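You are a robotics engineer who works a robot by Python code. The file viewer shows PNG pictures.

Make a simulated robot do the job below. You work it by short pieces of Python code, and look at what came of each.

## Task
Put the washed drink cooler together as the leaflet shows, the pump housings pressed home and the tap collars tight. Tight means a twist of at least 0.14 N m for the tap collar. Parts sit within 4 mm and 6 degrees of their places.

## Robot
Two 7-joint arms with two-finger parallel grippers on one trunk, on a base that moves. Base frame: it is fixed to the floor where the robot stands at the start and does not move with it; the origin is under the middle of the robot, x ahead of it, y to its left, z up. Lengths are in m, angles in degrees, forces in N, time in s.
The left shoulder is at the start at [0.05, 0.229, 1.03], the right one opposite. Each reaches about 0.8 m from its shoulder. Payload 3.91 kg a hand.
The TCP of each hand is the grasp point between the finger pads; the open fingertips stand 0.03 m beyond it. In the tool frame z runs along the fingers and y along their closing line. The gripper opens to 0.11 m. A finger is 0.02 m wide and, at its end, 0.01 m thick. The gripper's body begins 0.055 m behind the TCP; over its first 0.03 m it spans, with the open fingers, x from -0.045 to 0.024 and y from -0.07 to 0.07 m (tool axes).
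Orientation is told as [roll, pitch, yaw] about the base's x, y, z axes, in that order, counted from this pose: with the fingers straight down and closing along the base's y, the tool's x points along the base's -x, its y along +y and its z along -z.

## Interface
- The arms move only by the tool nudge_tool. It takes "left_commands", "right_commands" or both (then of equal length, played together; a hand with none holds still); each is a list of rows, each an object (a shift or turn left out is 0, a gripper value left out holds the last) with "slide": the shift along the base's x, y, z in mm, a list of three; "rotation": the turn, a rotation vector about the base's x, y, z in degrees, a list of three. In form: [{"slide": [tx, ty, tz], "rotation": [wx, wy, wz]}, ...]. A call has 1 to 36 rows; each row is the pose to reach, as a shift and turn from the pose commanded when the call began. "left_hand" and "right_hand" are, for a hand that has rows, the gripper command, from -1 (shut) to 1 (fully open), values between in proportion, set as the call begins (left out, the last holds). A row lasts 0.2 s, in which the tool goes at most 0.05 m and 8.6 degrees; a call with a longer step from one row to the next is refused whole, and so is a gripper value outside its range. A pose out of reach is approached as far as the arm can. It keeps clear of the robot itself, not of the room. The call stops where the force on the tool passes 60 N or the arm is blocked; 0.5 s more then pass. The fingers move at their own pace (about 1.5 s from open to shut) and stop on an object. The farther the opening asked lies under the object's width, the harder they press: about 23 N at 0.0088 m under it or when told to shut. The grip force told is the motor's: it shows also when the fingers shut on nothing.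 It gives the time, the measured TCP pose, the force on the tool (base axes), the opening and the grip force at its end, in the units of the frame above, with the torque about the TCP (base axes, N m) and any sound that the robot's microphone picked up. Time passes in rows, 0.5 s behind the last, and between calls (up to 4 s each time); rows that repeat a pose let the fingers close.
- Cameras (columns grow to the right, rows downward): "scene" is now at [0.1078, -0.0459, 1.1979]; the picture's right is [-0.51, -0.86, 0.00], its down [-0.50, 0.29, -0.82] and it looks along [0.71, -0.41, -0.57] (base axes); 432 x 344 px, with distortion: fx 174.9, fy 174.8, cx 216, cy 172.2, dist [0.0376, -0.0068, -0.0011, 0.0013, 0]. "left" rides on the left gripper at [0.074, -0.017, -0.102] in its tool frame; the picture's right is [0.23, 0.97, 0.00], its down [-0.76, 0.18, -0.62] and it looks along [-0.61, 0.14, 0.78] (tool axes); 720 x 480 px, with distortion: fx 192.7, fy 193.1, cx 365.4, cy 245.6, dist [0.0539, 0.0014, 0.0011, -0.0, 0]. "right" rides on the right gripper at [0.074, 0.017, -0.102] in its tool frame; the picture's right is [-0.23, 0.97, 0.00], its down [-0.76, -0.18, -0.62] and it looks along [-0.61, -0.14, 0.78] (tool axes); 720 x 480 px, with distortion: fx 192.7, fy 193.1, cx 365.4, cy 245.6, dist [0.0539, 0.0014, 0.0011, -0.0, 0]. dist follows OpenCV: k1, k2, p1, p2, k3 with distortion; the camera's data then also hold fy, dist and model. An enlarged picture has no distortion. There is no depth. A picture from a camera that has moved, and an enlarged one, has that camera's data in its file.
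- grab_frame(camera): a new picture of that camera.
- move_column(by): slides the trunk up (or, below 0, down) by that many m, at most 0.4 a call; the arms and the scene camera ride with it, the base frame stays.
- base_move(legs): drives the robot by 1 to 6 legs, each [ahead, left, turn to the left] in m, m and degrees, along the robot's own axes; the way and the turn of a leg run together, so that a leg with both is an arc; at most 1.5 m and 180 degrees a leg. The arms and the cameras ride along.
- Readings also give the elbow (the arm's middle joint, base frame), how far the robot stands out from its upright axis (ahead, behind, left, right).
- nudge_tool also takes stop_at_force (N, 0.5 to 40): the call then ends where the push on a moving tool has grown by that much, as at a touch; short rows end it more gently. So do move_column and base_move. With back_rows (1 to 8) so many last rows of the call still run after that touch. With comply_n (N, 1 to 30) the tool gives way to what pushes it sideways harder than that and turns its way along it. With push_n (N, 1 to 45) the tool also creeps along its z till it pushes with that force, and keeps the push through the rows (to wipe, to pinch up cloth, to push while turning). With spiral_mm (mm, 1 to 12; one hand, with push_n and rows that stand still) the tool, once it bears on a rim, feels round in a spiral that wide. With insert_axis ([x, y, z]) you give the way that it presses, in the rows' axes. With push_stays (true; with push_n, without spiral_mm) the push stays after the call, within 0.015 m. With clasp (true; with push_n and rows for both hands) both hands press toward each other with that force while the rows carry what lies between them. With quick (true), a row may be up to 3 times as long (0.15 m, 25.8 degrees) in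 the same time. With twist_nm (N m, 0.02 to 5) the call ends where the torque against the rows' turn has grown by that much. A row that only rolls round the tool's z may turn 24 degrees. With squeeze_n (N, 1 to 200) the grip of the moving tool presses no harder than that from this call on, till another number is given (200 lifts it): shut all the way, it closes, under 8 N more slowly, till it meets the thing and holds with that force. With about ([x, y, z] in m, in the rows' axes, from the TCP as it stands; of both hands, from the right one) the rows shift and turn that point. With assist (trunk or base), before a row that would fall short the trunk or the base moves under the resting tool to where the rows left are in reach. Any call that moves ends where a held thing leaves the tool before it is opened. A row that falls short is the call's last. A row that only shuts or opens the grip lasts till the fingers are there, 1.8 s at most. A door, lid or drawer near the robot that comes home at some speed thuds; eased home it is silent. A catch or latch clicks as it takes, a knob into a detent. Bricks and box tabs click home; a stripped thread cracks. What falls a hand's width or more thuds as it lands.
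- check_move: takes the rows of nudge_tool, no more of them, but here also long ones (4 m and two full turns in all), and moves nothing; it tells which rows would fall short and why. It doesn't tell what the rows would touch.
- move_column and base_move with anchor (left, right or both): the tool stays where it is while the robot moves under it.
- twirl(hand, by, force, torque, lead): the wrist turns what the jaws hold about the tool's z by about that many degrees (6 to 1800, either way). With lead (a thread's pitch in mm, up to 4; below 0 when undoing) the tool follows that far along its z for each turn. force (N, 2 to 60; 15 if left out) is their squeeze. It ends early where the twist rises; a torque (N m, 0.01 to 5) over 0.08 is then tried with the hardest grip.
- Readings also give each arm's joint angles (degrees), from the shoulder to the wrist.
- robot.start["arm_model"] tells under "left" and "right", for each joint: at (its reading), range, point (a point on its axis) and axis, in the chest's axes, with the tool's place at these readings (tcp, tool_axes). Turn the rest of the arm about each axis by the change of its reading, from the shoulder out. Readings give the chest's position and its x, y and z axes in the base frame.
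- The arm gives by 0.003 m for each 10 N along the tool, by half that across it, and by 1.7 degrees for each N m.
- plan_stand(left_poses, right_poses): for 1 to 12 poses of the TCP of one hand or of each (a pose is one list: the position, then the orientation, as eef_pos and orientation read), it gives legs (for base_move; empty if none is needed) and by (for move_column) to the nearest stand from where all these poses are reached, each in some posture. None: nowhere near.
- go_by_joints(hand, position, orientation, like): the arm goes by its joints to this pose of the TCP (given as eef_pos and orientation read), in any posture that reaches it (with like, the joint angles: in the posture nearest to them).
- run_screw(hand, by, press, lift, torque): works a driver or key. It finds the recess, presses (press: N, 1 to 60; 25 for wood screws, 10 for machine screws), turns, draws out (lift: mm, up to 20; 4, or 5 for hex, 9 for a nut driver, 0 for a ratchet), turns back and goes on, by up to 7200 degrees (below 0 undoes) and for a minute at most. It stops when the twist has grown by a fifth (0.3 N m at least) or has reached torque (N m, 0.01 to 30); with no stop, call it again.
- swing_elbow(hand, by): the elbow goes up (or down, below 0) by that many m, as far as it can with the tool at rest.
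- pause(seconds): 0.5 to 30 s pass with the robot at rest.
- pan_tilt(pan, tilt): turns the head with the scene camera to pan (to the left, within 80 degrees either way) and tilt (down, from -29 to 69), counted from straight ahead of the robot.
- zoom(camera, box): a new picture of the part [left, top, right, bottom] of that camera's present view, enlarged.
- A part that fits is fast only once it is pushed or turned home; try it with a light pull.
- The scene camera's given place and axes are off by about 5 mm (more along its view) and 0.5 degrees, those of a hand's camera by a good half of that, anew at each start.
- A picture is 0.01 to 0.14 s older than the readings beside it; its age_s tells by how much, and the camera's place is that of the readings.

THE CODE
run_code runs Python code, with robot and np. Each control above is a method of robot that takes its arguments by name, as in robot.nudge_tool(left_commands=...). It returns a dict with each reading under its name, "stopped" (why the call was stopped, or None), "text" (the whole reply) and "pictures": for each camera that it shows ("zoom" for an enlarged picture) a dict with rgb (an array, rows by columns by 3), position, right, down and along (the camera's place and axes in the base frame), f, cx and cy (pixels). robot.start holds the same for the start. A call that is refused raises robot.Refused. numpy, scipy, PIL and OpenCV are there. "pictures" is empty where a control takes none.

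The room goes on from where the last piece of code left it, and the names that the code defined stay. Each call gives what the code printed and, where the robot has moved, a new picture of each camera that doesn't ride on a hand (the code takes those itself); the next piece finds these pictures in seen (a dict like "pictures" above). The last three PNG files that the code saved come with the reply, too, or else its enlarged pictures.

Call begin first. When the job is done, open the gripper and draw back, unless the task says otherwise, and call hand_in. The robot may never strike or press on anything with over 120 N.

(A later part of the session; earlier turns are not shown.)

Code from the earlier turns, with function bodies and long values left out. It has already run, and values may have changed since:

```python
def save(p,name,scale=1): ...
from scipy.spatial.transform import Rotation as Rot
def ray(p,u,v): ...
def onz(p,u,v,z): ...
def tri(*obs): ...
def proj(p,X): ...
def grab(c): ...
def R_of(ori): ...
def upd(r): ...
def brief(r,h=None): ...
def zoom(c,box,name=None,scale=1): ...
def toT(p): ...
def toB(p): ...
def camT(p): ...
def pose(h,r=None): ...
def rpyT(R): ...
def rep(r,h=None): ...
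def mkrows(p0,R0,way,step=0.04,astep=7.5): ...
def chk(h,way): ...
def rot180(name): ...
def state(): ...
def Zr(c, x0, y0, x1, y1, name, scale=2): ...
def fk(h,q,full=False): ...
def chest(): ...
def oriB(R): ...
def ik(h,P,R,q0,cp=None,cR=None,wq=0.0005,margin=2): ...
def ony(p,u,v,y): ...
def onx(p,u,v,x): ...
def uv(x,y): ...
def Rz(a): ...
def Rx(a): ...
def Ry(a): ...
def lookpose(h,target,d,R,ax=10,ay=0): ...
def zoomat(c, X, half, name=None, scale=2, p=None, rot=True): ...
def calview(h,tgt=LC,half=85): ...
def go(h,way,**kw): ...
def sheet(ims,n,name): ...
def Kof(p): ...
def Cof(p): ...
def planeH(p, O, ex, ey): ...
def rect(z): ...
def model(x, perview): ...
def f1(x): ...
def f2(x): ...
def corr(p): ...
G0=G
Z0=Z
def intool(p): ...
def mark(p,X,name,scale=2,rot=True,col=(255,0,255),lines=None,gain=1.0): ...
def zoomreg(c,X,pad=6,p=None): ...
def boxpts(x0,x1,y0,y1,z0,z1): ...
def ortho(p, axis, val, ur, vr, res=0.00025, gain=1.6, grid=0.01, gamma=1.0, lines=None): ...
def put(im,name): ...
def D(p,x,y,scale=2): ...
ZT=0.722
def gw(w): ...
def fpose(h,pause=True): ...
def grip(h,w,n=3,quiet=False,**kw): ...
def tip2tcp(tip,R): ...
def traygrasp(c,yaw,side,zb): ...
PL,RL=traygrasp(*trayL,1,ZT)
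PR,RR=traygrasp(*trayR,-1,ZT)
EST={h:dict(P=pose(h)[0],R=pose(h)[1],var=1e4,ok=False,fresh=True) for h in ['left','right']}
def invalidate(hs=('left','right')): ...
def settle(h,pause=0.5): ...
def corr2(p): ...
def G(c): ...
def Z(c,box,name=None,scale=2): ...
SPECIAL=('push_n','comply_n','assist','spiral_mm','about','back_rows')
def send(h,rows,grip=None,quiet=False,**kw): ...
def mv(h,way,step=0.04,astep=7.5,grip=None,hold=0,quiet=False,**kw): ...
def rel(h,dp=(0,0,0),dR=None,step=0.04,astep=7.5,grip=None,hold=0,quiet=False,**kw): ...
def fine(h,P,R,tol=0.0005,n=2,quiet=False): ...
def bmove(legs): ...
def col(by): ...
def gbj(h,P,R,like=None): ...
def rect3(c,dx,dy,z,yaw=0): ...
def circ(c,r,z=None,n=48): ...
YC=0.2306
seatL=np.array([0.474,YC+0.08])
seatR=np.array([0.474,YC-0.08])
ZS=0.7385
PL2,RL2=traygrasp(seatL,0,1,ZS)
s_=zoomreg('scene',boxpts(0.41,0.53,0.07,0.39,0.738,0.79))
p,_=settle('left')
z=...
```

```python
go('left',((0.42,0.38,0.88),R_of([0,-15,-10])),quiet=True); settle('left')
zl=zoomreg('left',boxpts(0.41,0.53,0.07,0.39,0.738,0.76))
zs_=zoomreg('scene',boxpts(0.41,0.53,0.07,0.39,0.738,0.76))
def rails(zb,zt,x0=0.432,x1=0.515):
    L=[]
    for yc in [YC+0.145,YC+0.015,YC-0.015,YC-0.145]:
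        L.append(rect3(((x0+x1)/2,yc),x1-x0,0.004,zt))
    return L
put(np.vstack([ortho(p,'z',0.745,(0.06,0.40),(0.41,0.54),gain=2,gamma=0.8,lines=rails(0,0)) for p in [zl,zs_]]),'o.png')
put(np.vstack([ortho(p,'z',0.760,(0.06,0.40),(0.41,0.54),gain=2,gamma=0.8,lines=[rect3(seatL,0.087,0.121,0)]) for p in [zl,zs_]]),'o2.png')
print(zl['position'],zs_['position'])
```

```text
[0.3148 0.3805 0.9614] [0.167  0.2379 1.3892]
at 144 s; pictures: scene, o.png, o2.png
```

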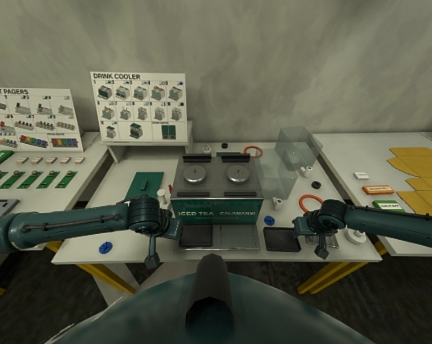

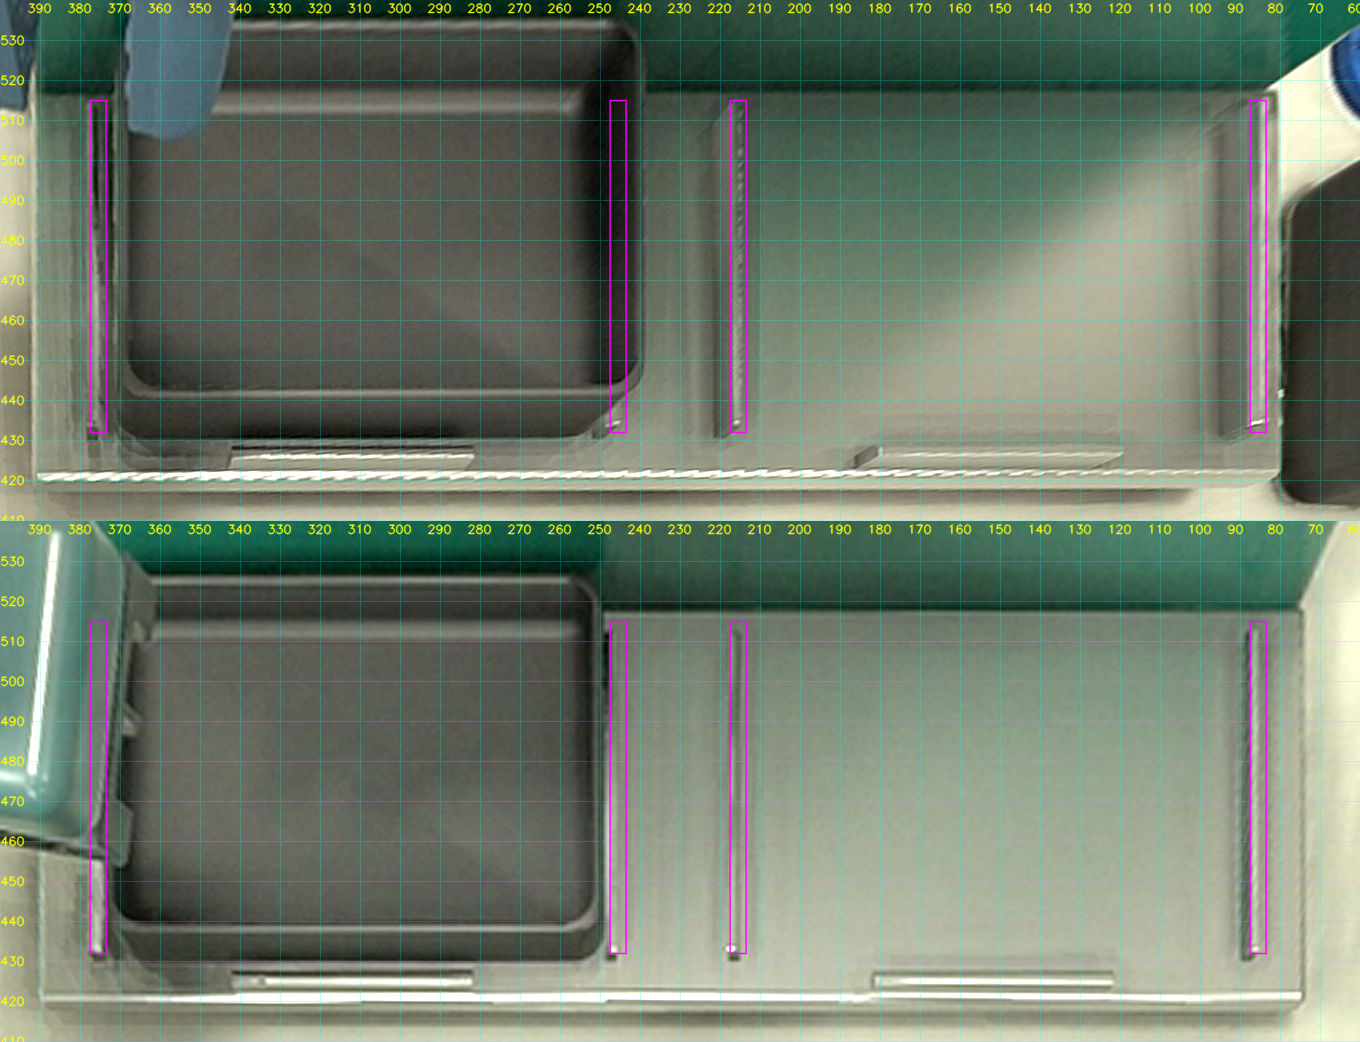

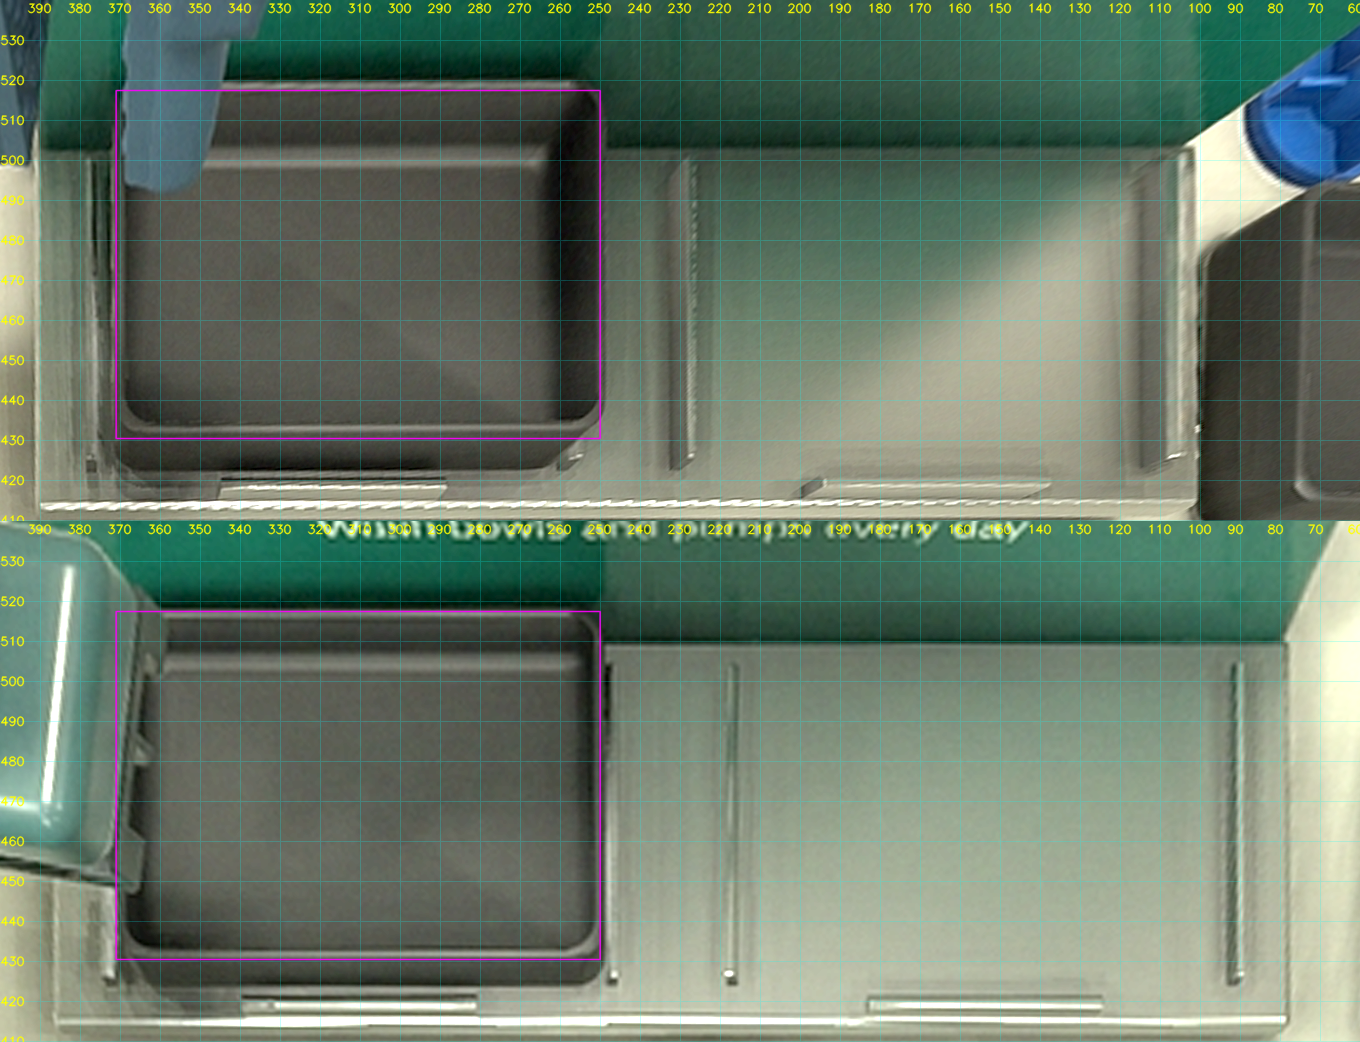

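```python
ZS=0.740
go('left',((0.42,0.55,1.0),R_of([0,-15,-10])),quiet=True)
fine('right',PR+[0,0,0.035],RR)
r=mv('right',(PR,RR),step=0.01,stop_at_force=4)
fine('right',PR,RR,n=1)
r=grip('right',0,n=5)
assert 0.001<r['right_gripper_width']<0.004
rel('right',(0,0,0.06),step=0.015)
PR2,RR2=traygrasp(seatR,0,-1,ZS)
go('right',(PR2+[-0.012,0,0.044],RR2),step=0.03,quiet=True)
fine('right',PR2+[-0.012,0,0.03],RR2)
z=zoomreg('right',boxpts(0.41,0.53,0.07,0.22,0.738,0.79))
mark(z,None,'z.png',gain=1.8,lines=[rect3(seatR+[-0.012,0],0.087,0.121,ZS+0.05),rect3(seatR+[-0.012,0],0.087,0.121,ZS+0.03)]+rails(0,0.745));
```

```text
right at [ 0.4567 -0.0726  0.7967] [ -0.  -11.7  -1.8] err mm [ 0.4 -0.   0.1]
right T [ 0.4572 -0.0718  0.7618] rpy [ -0.1 -12.2  -1.7] F [ 0.7 -0.2 -0.5] M [-0.01 -0.   -0.02] w 0.0298 g 0.0
   right joints allow a turn about the tool's z of: [180.0, -250.0]
right at [ 0.4571 -0.0726  0.7616] [ -0.1 -12.2  -1.7] err mm [ 0.  -0.   0.3]
right T [ 0.4579 -0.0722  0.7623] rpy [ -0.1 -12.2  -1.8] F [-0.6 -0.4  0.1] M [-0.01 -0.    0.01] w 0.0021 g 22.7
   right joints allow a turn about the tool's z of: [180.0, -250.0]
right T [ 0.4576 -0.0718  0.821 ] rpy [ -0.1 -12.2  -1.7] F [0.1 0.2 0.3] M [-0.04  0.01  0.02] w 0.0021 g 23.1
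   right joints allow a turn about the tool's z of: [120.0, -250.0]
right at [0.4561 0.0915 0.81  ] [ -0.1 -11.9   0.2] err mm [-0.3 -0.2 -0.2]
at 158 s; pictures: scene, z.png
```

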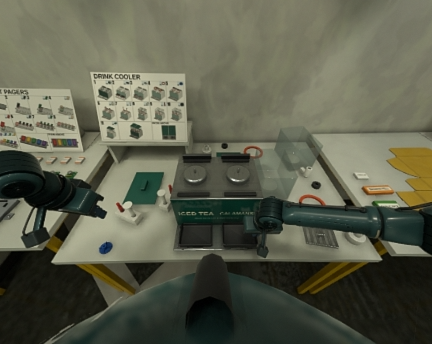

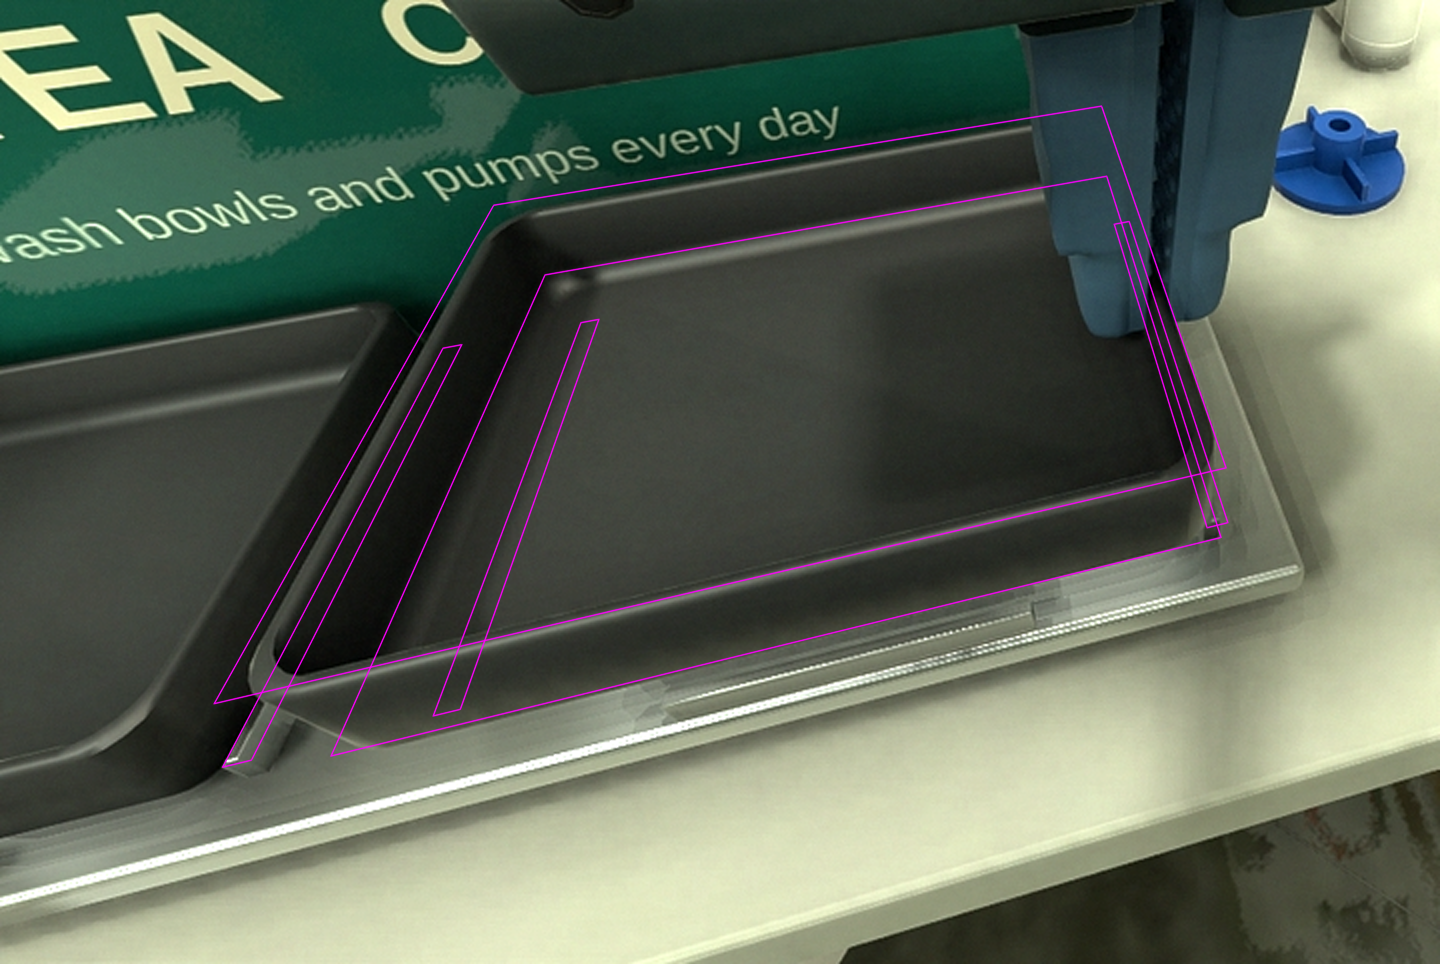

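```python
mv('right',(PR2+[0.0005,0,0.012],RR2),step=0.01,quiet=True)
fine('right',PR2+[0.0005,0,0.012],RR2)
r=rel('right',(0,0,-0.016),step=0.002,stop_at_force=3)
p,_=settle('right'); print('z error mm',(p-PR2)*1000)
if abs(p[2]-PR2[2])<0.0035:
    grip('right',0.012,n=3)
    rel('right',(-0.01,0,0.06),step=0.015,quiet=True)
    go('right',((0.47,0.0,0.9),R_of([0,-5,0])),quiet=True,grip=gw(0.05))
    settle('right')
    z=zoomreg('right',boxpts(0.41,0.53,0.07,0.39,0.738,0.76))
    zs_=zoomreg('scene',boxpts(0.41,0.53,0.07,0.39,0.738,0.76))
    put(np.vstack([ortho(p,'z',0.760,(0.06,0.40),(0.41,0.54),gain=2,gamma=0.8,lines=[rect3(seatL,0.087,0.121,0),rect3(seatR,0.087,0.121,0)]) for p in [z,zs_]]),'o2.png')
```

```text
right at [0.4683 0.0913 0.7917] [ -0.1 -11.8   0.3] err mm [-0.   0.   0.1]
right T [0.469  0.092  0.7815] rpy [  0.1 -12.    0.4] F [-0.6  0.7  0.1] M [ 0.02 -0.07  0.04] w 0.0021 g 22.8
STOPPED stopped in row 7 (right hand): the force on the tool changed by as much as was asked; the commanded pose now lies on the row's line, as far along as the tool got
   right joints allow a turn about the tool's z of: [160.0, -270.0] | stopped in row 7 (right hand): the force on the tool changed by as much as was asked; the commanded pose now lies on the row's line, as far along as the tool got
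z error mm [0.3847 0.3929 2.3756]
right T [0.4692 0.091  0.781 ] rpy [  0.1 -12.    0.3] F [ 0.3 -0.8  0.3] M [ 0.04 -0.02  0.01] w 0.0121 g 0.0
   right joints allow a turn about the tool's z of: [160.0, -270.0]
at 166 s; pictures: scene, o2.png
```

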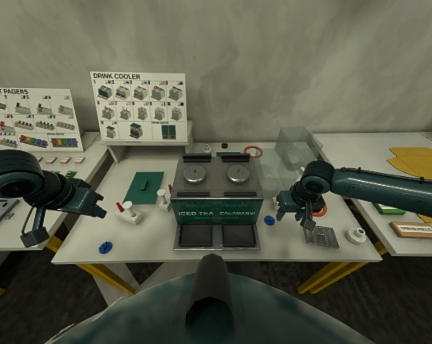

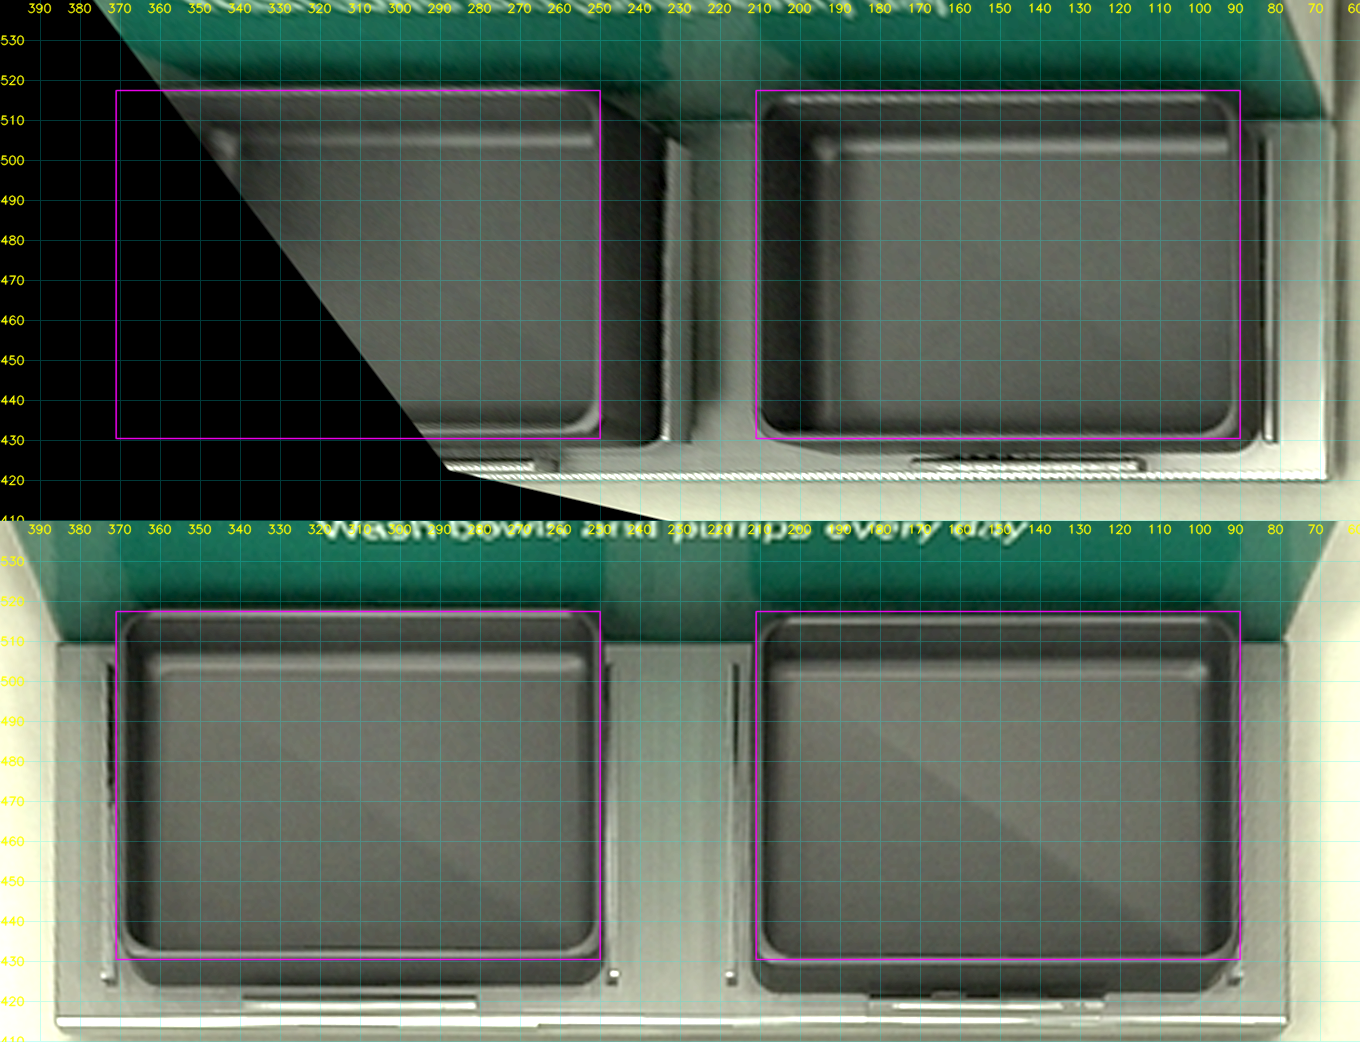

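```python
def gridgrasp(c,yaw,zb,pit=-12):
    R=Rz(yaw)@R_of([0,pit,0]); return tip2tcp(np.r_[c,zb+0.013],R),R
Pg,Rg=gridgrasp((0.4826,-0.1678),-8.9,ZT)
go('right',(Pg+[0,0,0.04],Rg),grip=gw(0.045),quiet=True)
fine('right',Pg+[0,0,0.03],Rg)
z=zoomreg('right',boxpts(0.43,0.53,-0.23,-0.1,0.72,0.77))
mark(z,None,'z.png',gain=1.5,lines=[rect3((0.4826,-0.1681),0.077,0.110,0.731,-8.9),rect3((0.4826,-0.1681),0.008,0.026,0.7445,-8.9)]);
```

```text
right at [ 0.4766 -0.167   0.7944] [ -0.1 -11.8  -8.9] err mm [-0.1  0.1 -0. ]
at 170 s; pictures: scene, z.png
```

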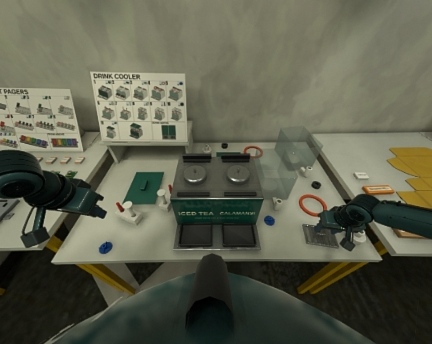

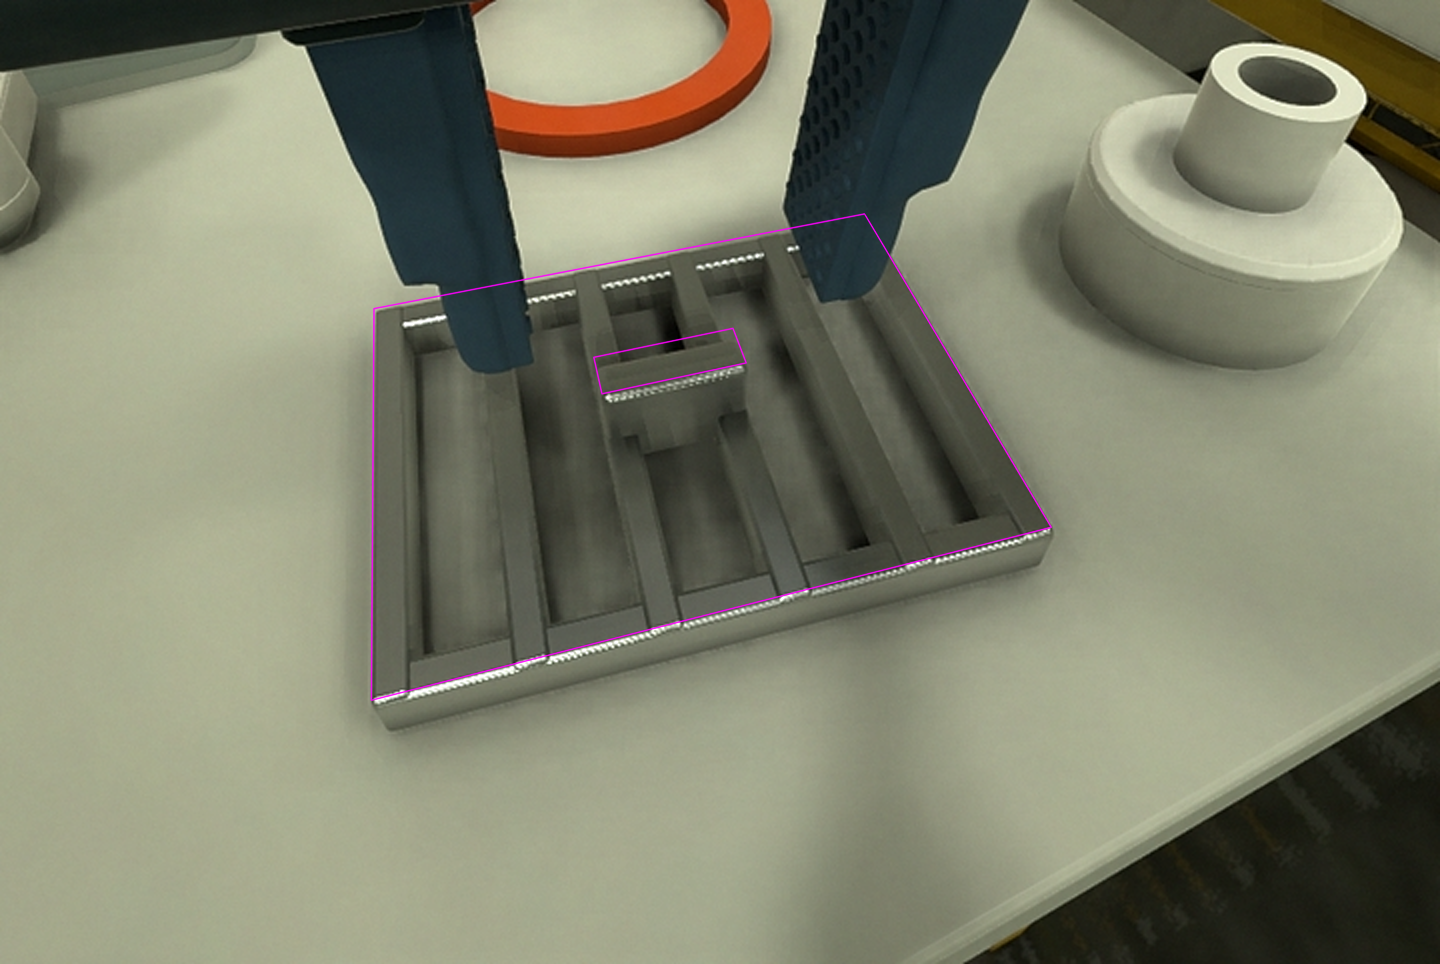

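```python
r=mv('right',(Pg,Rg),step=0.01,stop_at_force=4,quiet=True)
fine('right',Pg,Rg,n=1)
r=grip('right',0,n=5)
assert 0.02<r['right_gripper_width']<0.028
rel('right',(0,0,0.07),step=0.015)
trayRc=np.array([0.4735,0.1508]); trayLc=np.array([0.475,0.3103])
Pg2,Rg2=gridgrasp(trayRc,0,ZS+0.003)
go('right',(Pg2+[-0.01,0,0.05],Rg2),step=0.03,quiet=True)
fine('right',Pg2+[-0.01,0,0.05],Rg2)
mv('right',(Pg2+[0,0,0.025],Rg2),step=0.01,quiet=True)
fine('right',Pg2+[0,0,0.025],Rg2)
z=zoomreg('right',boxpts(0.42,0.53,0.08,0.22,0.74,0.79))
mark(z,None,'z.png',gain=1.8,lines=[rect3(trayRc,0.077,0.110,ZS+0.003+0.025+0.009),rect3(trayRc,0.087,0.121,0.76)]);
```

```text
right at [ 0.4767 -0.1666  0.7645] [  0.2 -12.   -9.1] err mm [-0.3 -0.3 -0.1]
right T [ 0.4776 -0.167   0.7644] rpy [  0.2 -12.   -9. ] F [ 0.3  0.1 -0.2] M [ 0.02 -0.04  0.04] w 0.0261 g 23.1
   right joints allow a turn about the tool's z of: [130.0, -230.0]
right T [ 0.4773 -0.166   0.837 ] rpy [  0.2 -11.9  -9.1] F [ 0.8  0.1 -0.4] M [-0.04 -0.03  0.04] w 0.0261 g 22.7
   right joints allow a turn about the tool's z of: [130.0, -220.0]
right at [0.4571 0.1502 0.8351] [  0.1 -12.   -0.2] err mm [0.1 0.6 0.2]
right at [0.4672 0.1508 0.8105] [  0.1 -11.9  -0.2] err mm [ 0.   0.  -0.2]
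at 184 s; pictures: scene, z.png
```

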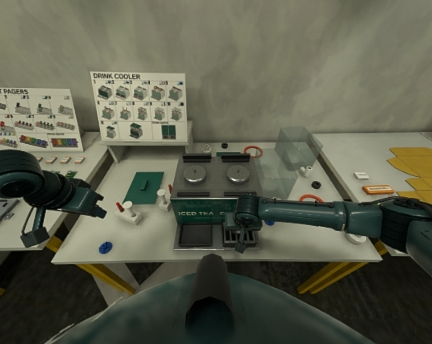

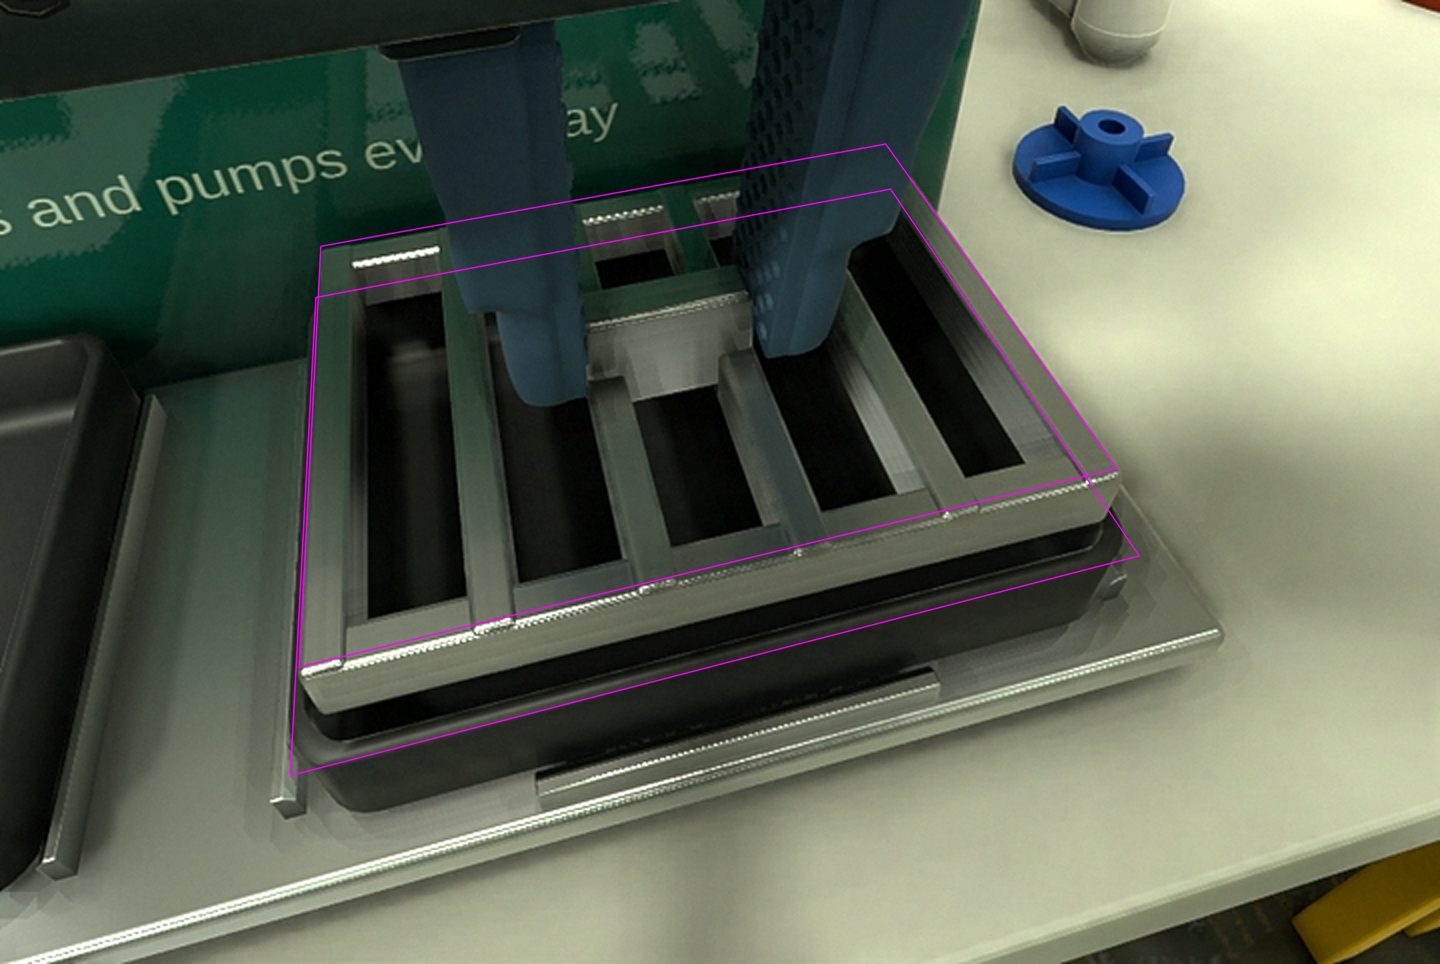

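```python
Pg2=Pg2+[0.0008,0,0]
mv('right',(Pg2+[0,0,0.022],Rg2),step=0.01,quiet=True)
r=rel('right',(0,0,-0.026),step=0.002,stop_at_force=3)
p,_=settle('right'); print('z error mm',(p-Pg2)*1000)
z=zoomreg('right',boxpts(0.42,0.53,0.08,0.22,0.74,0.79))
mark(z,None,'z.png',gain=1.8);
```

```text
right T [0.4685 0.1514 0.7885] rpy [ -0.3 -11.9   0.5] F [-0.1 -0.6  0.5] M [ 0.07 -0.03 -0.01] w 0.0261 g 23.1
STOPPED stopped in row 11 (right hand): the force on the tool changed by as much as was asked; the commanded pose now lies on the row's line, as far along as the tool got
   right joints allow a turn about the tool's z of: [140.0, -280.0] | stopped in row 11 (right hand): the force on the tool changed by as much as was asked; the commanded pose now lies on the row's line, as far along as the tool got
z error mm [0.8008 0.8573 3.7261]
at 188 s; pictures: scene, z.png
```

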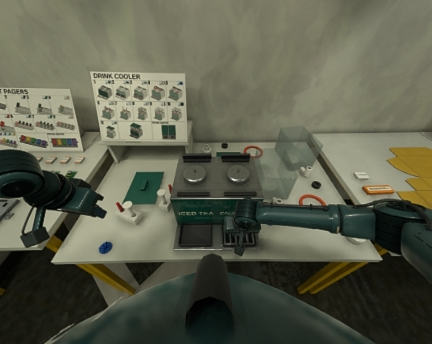

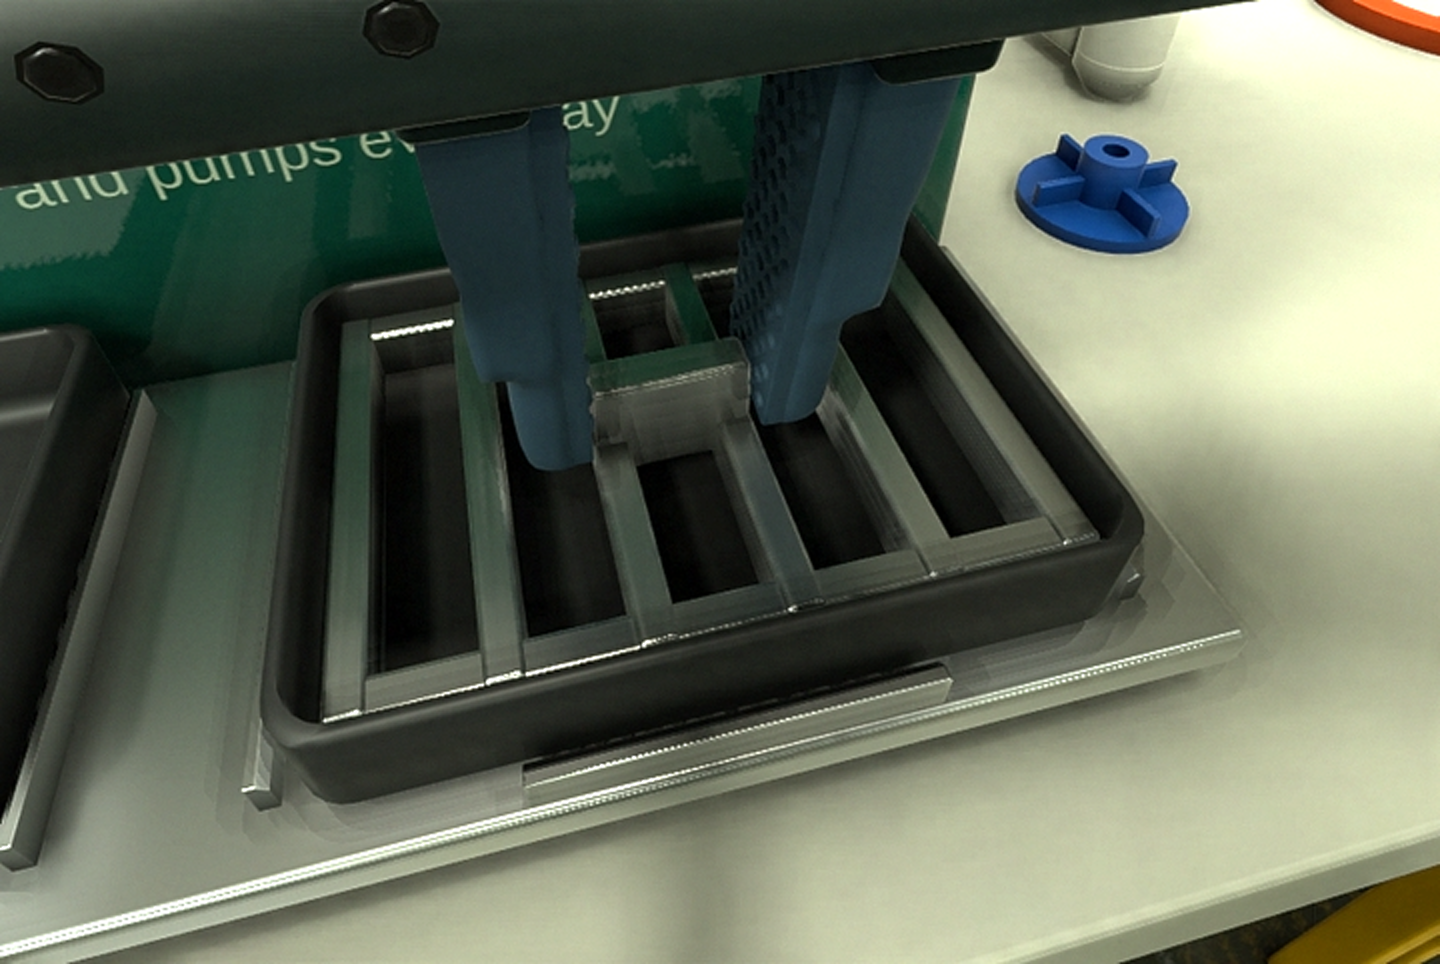

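```python
grip('right',0.038,n=3,quiet=True)
rel('right',(-0.01,0,0.05),step=0.015,quiet=True)
settle('right'); z=zoomreg('right',boxpts(0.42,0.53,0.08,0.22,0.74,0.77)); mark(z,None,'z.png',gain=1.8,lines=[rect3(trayRc,0.077,0.110,ZS+0.003+0.009)]);
go('right',[((0.43,0.1,0.98),R_of([0,-12,0])),((0.56,0.06,1.07),R_of([0,-20,20]))],grip=1,quiet=True)
go('left',[((0.56,0.41,1.07),R_of([0,-20,-20]))],grip=1,quiet=True)
settle('left');settle('right')
TP={c:zoomreg(c,boxpts(0.53,0.76,0.08,0.39,0.91,0.95)) for c in ['left','right']}
mark(TP['left'],None,'left.png',gain=1.8);mark(TP['right'],None,'right.png',gain=1.8);
```

```text
at 196 s; pictures: scene, z.png, left.png, right.png
```

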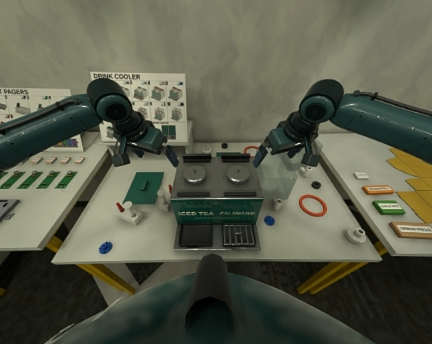

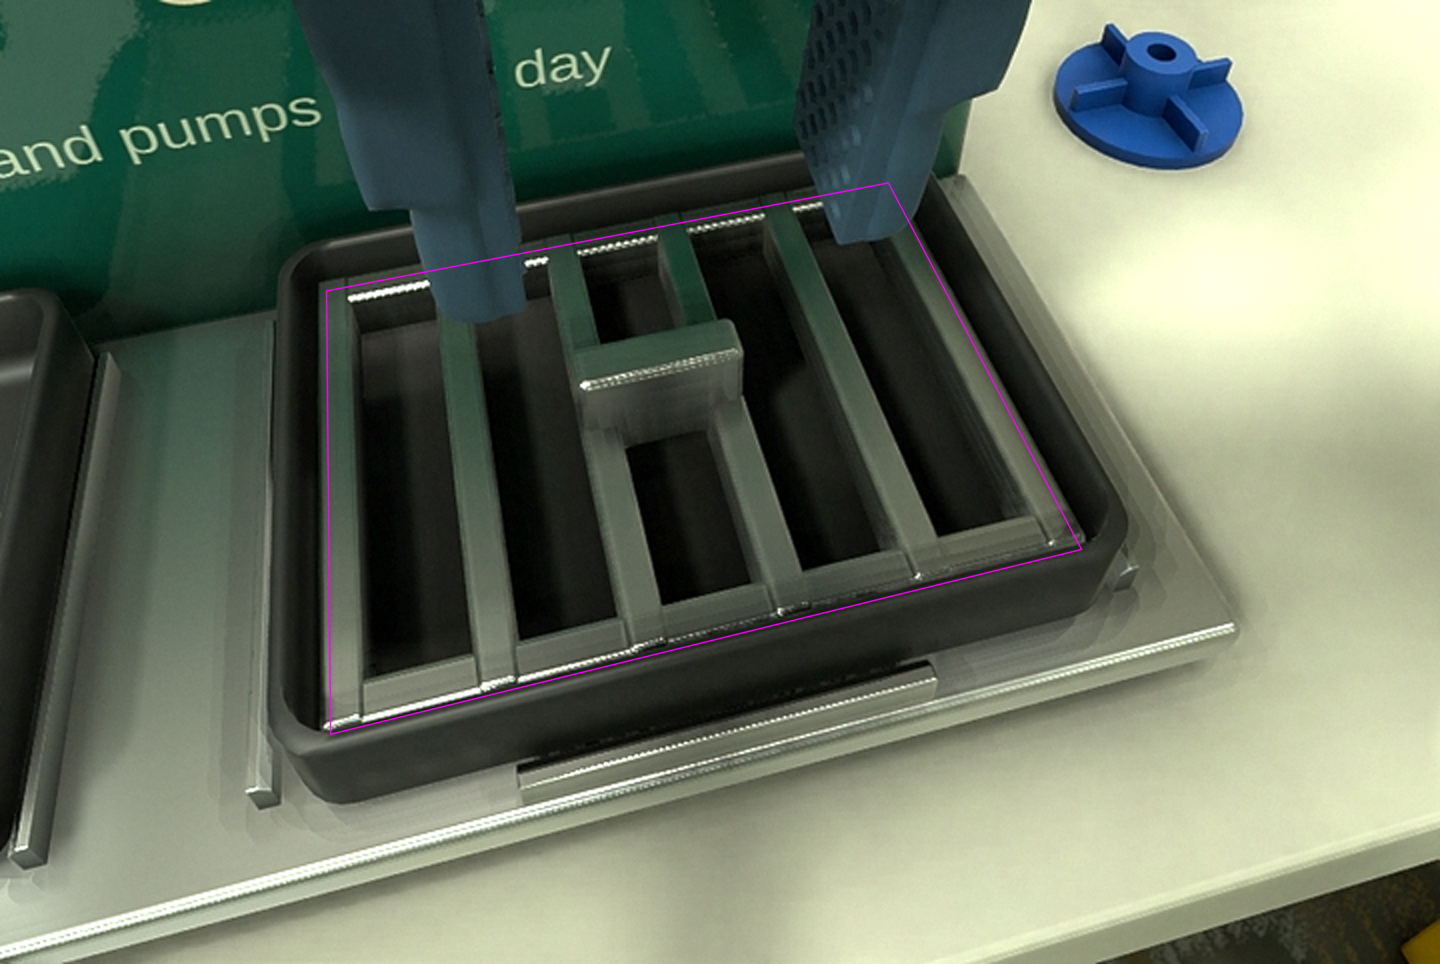

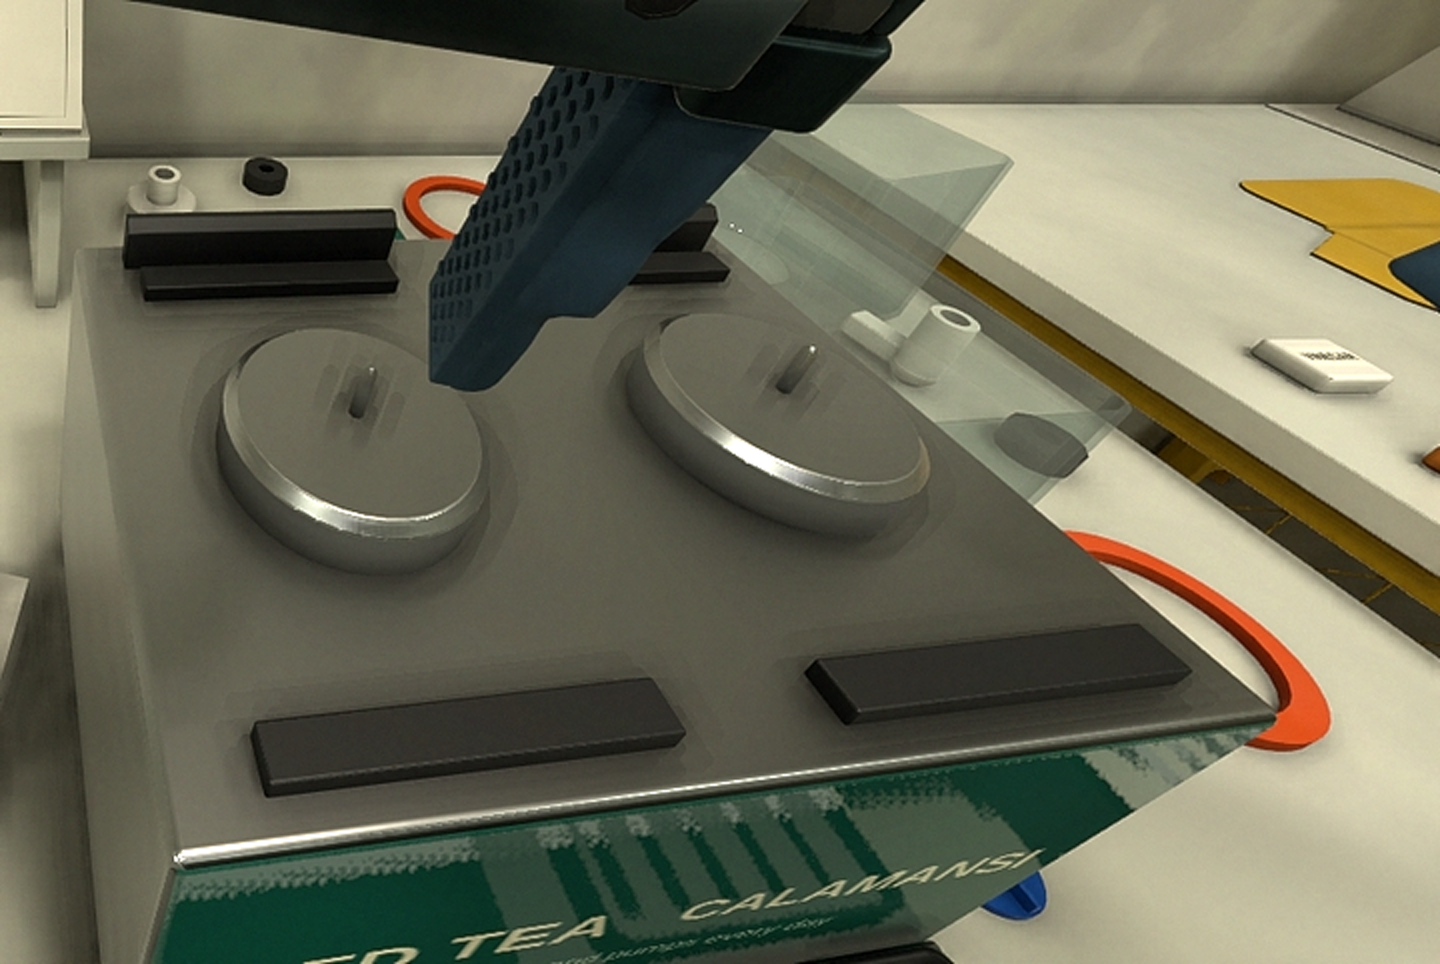

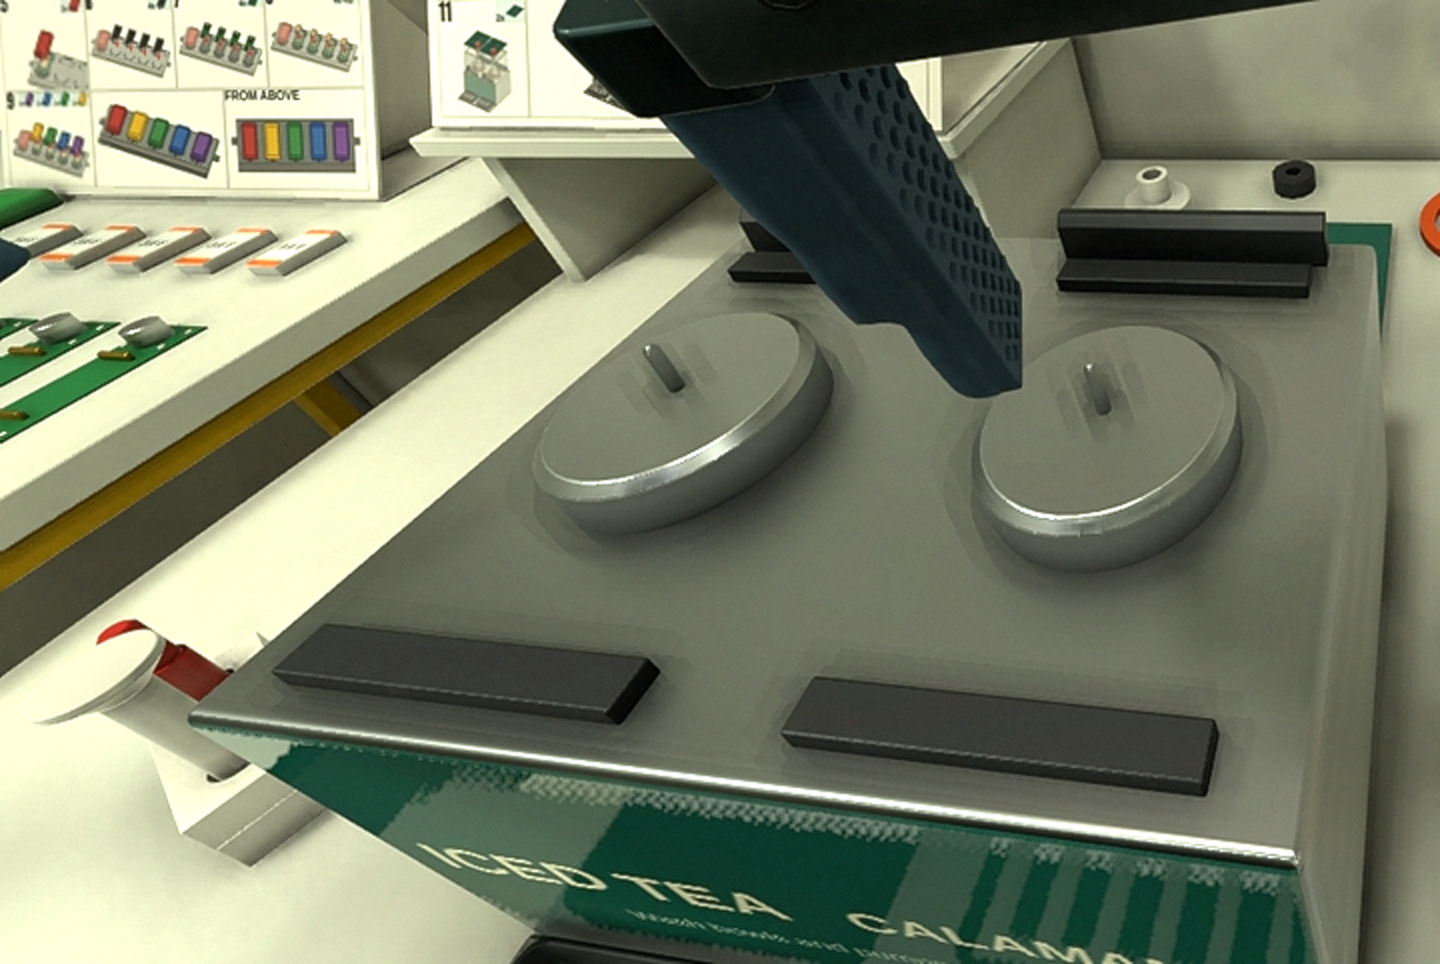

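```python
L,R_=TP['left'],TP['right']
for n,a,b in [('pinL tip',(371,368),(650,345)),('pinL base',(357,412),(677,386)),('pinR tip',(813,347),(1090,365)),('pinR base',(784,387),(1104,409)),
 ('padL front-left top',(268,783),(272,673)),('padL front-right top',(686,731),(620,712)),('padL rear-left top',(254,721),(323,624)),('padR rear-right top',(1141,624),(1218,719)),('padR front-right bot',(1178,680),(1204,795)),
 ('top front left',(178,859),(190,717)),('top front right',(1277,716),(1296,857)),('housing top',(163,173),(1153,173)),('collar top',(266,168),(1293,171)),('rear pad L front-left top',(144,289),(727,270)),('rear pad R fr top',(729,270),(1309,285)),('stop R top fr',(718,219),(1326,227)),('shelf leg',(56,306),(584,280))]:
    print(n,tri(D(L,*a),D(R_,*b)))
put(np.hstack([ortho(p,'z',0.932,(0.09,0.37),(0.58,0.72),gain=2,gamma=0.8,res=0.0004) for p in [L,R_]]),'o.png')
print('rear corners',onz(*D(L,76,250),0.912),onz(*D(R_,1373,246),0.912))
```

```text
pinL tip (array([0.6281, 0.311 , 0.9519]), [0.3, 0.3])
pinL base (array([0.6277, 0.311 , 0.9322]), [0.3, 0.3])
pinR tip (array([0.6276, 0.1512, 0.9529]), [0.4, 0.4])
pinR base (array([0.6277, 0.151 , 0.933 ]), [0.6, 0.6])
padL front-left top (array([0.5343, 0.3661, 0.916 ]), [0.5, 0.5])
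padL front-right top (array([0.5353, 0.2544, 0.9154]), [0.2, 0.2])
padL rear-left top (array([0.5473, 0.366 , 0.917 ]), [0.4, 0.4])
padR rear-right top (array([0.5476, 0.0958, 0.9184]), [0.1, 0.1])
padR front-right bot (array([0.5342, 0.0967, 0.9131]), [0.2, 0.2])
top front left (array([0.5248, 0.3886, 0.9074]), [0.6, 0.6])
top front right (array([0.5251, 0.0739, 0.9101]), [0.7, 0.7])
housing top (array([1.0141, 0.2859, 0.7694]), [0.6, 0.6])
collar top (array([1.0693, 0.1764, 0.7369]), [0.9, 0.9])
rear pad L front-left top (array([0.7086, 0.3669, 0.9159]), [0.5, 0.5])
rear pad R fr top (array([0.7091, 0.0963, 0.9169]), [0.4, 0.4])
stop R top fr (array([0.7306, 0.091 , 0.93  ]), [0.1, 0.1])
shelf leg (array([0.6818, 0.4055, 0.9321]), [0.9, 0.9])
rear corners [0.7404 0.3915 0.912 ] [0.7411 0.0726 0.912 ]
at 196 s; pictures: o.png
```

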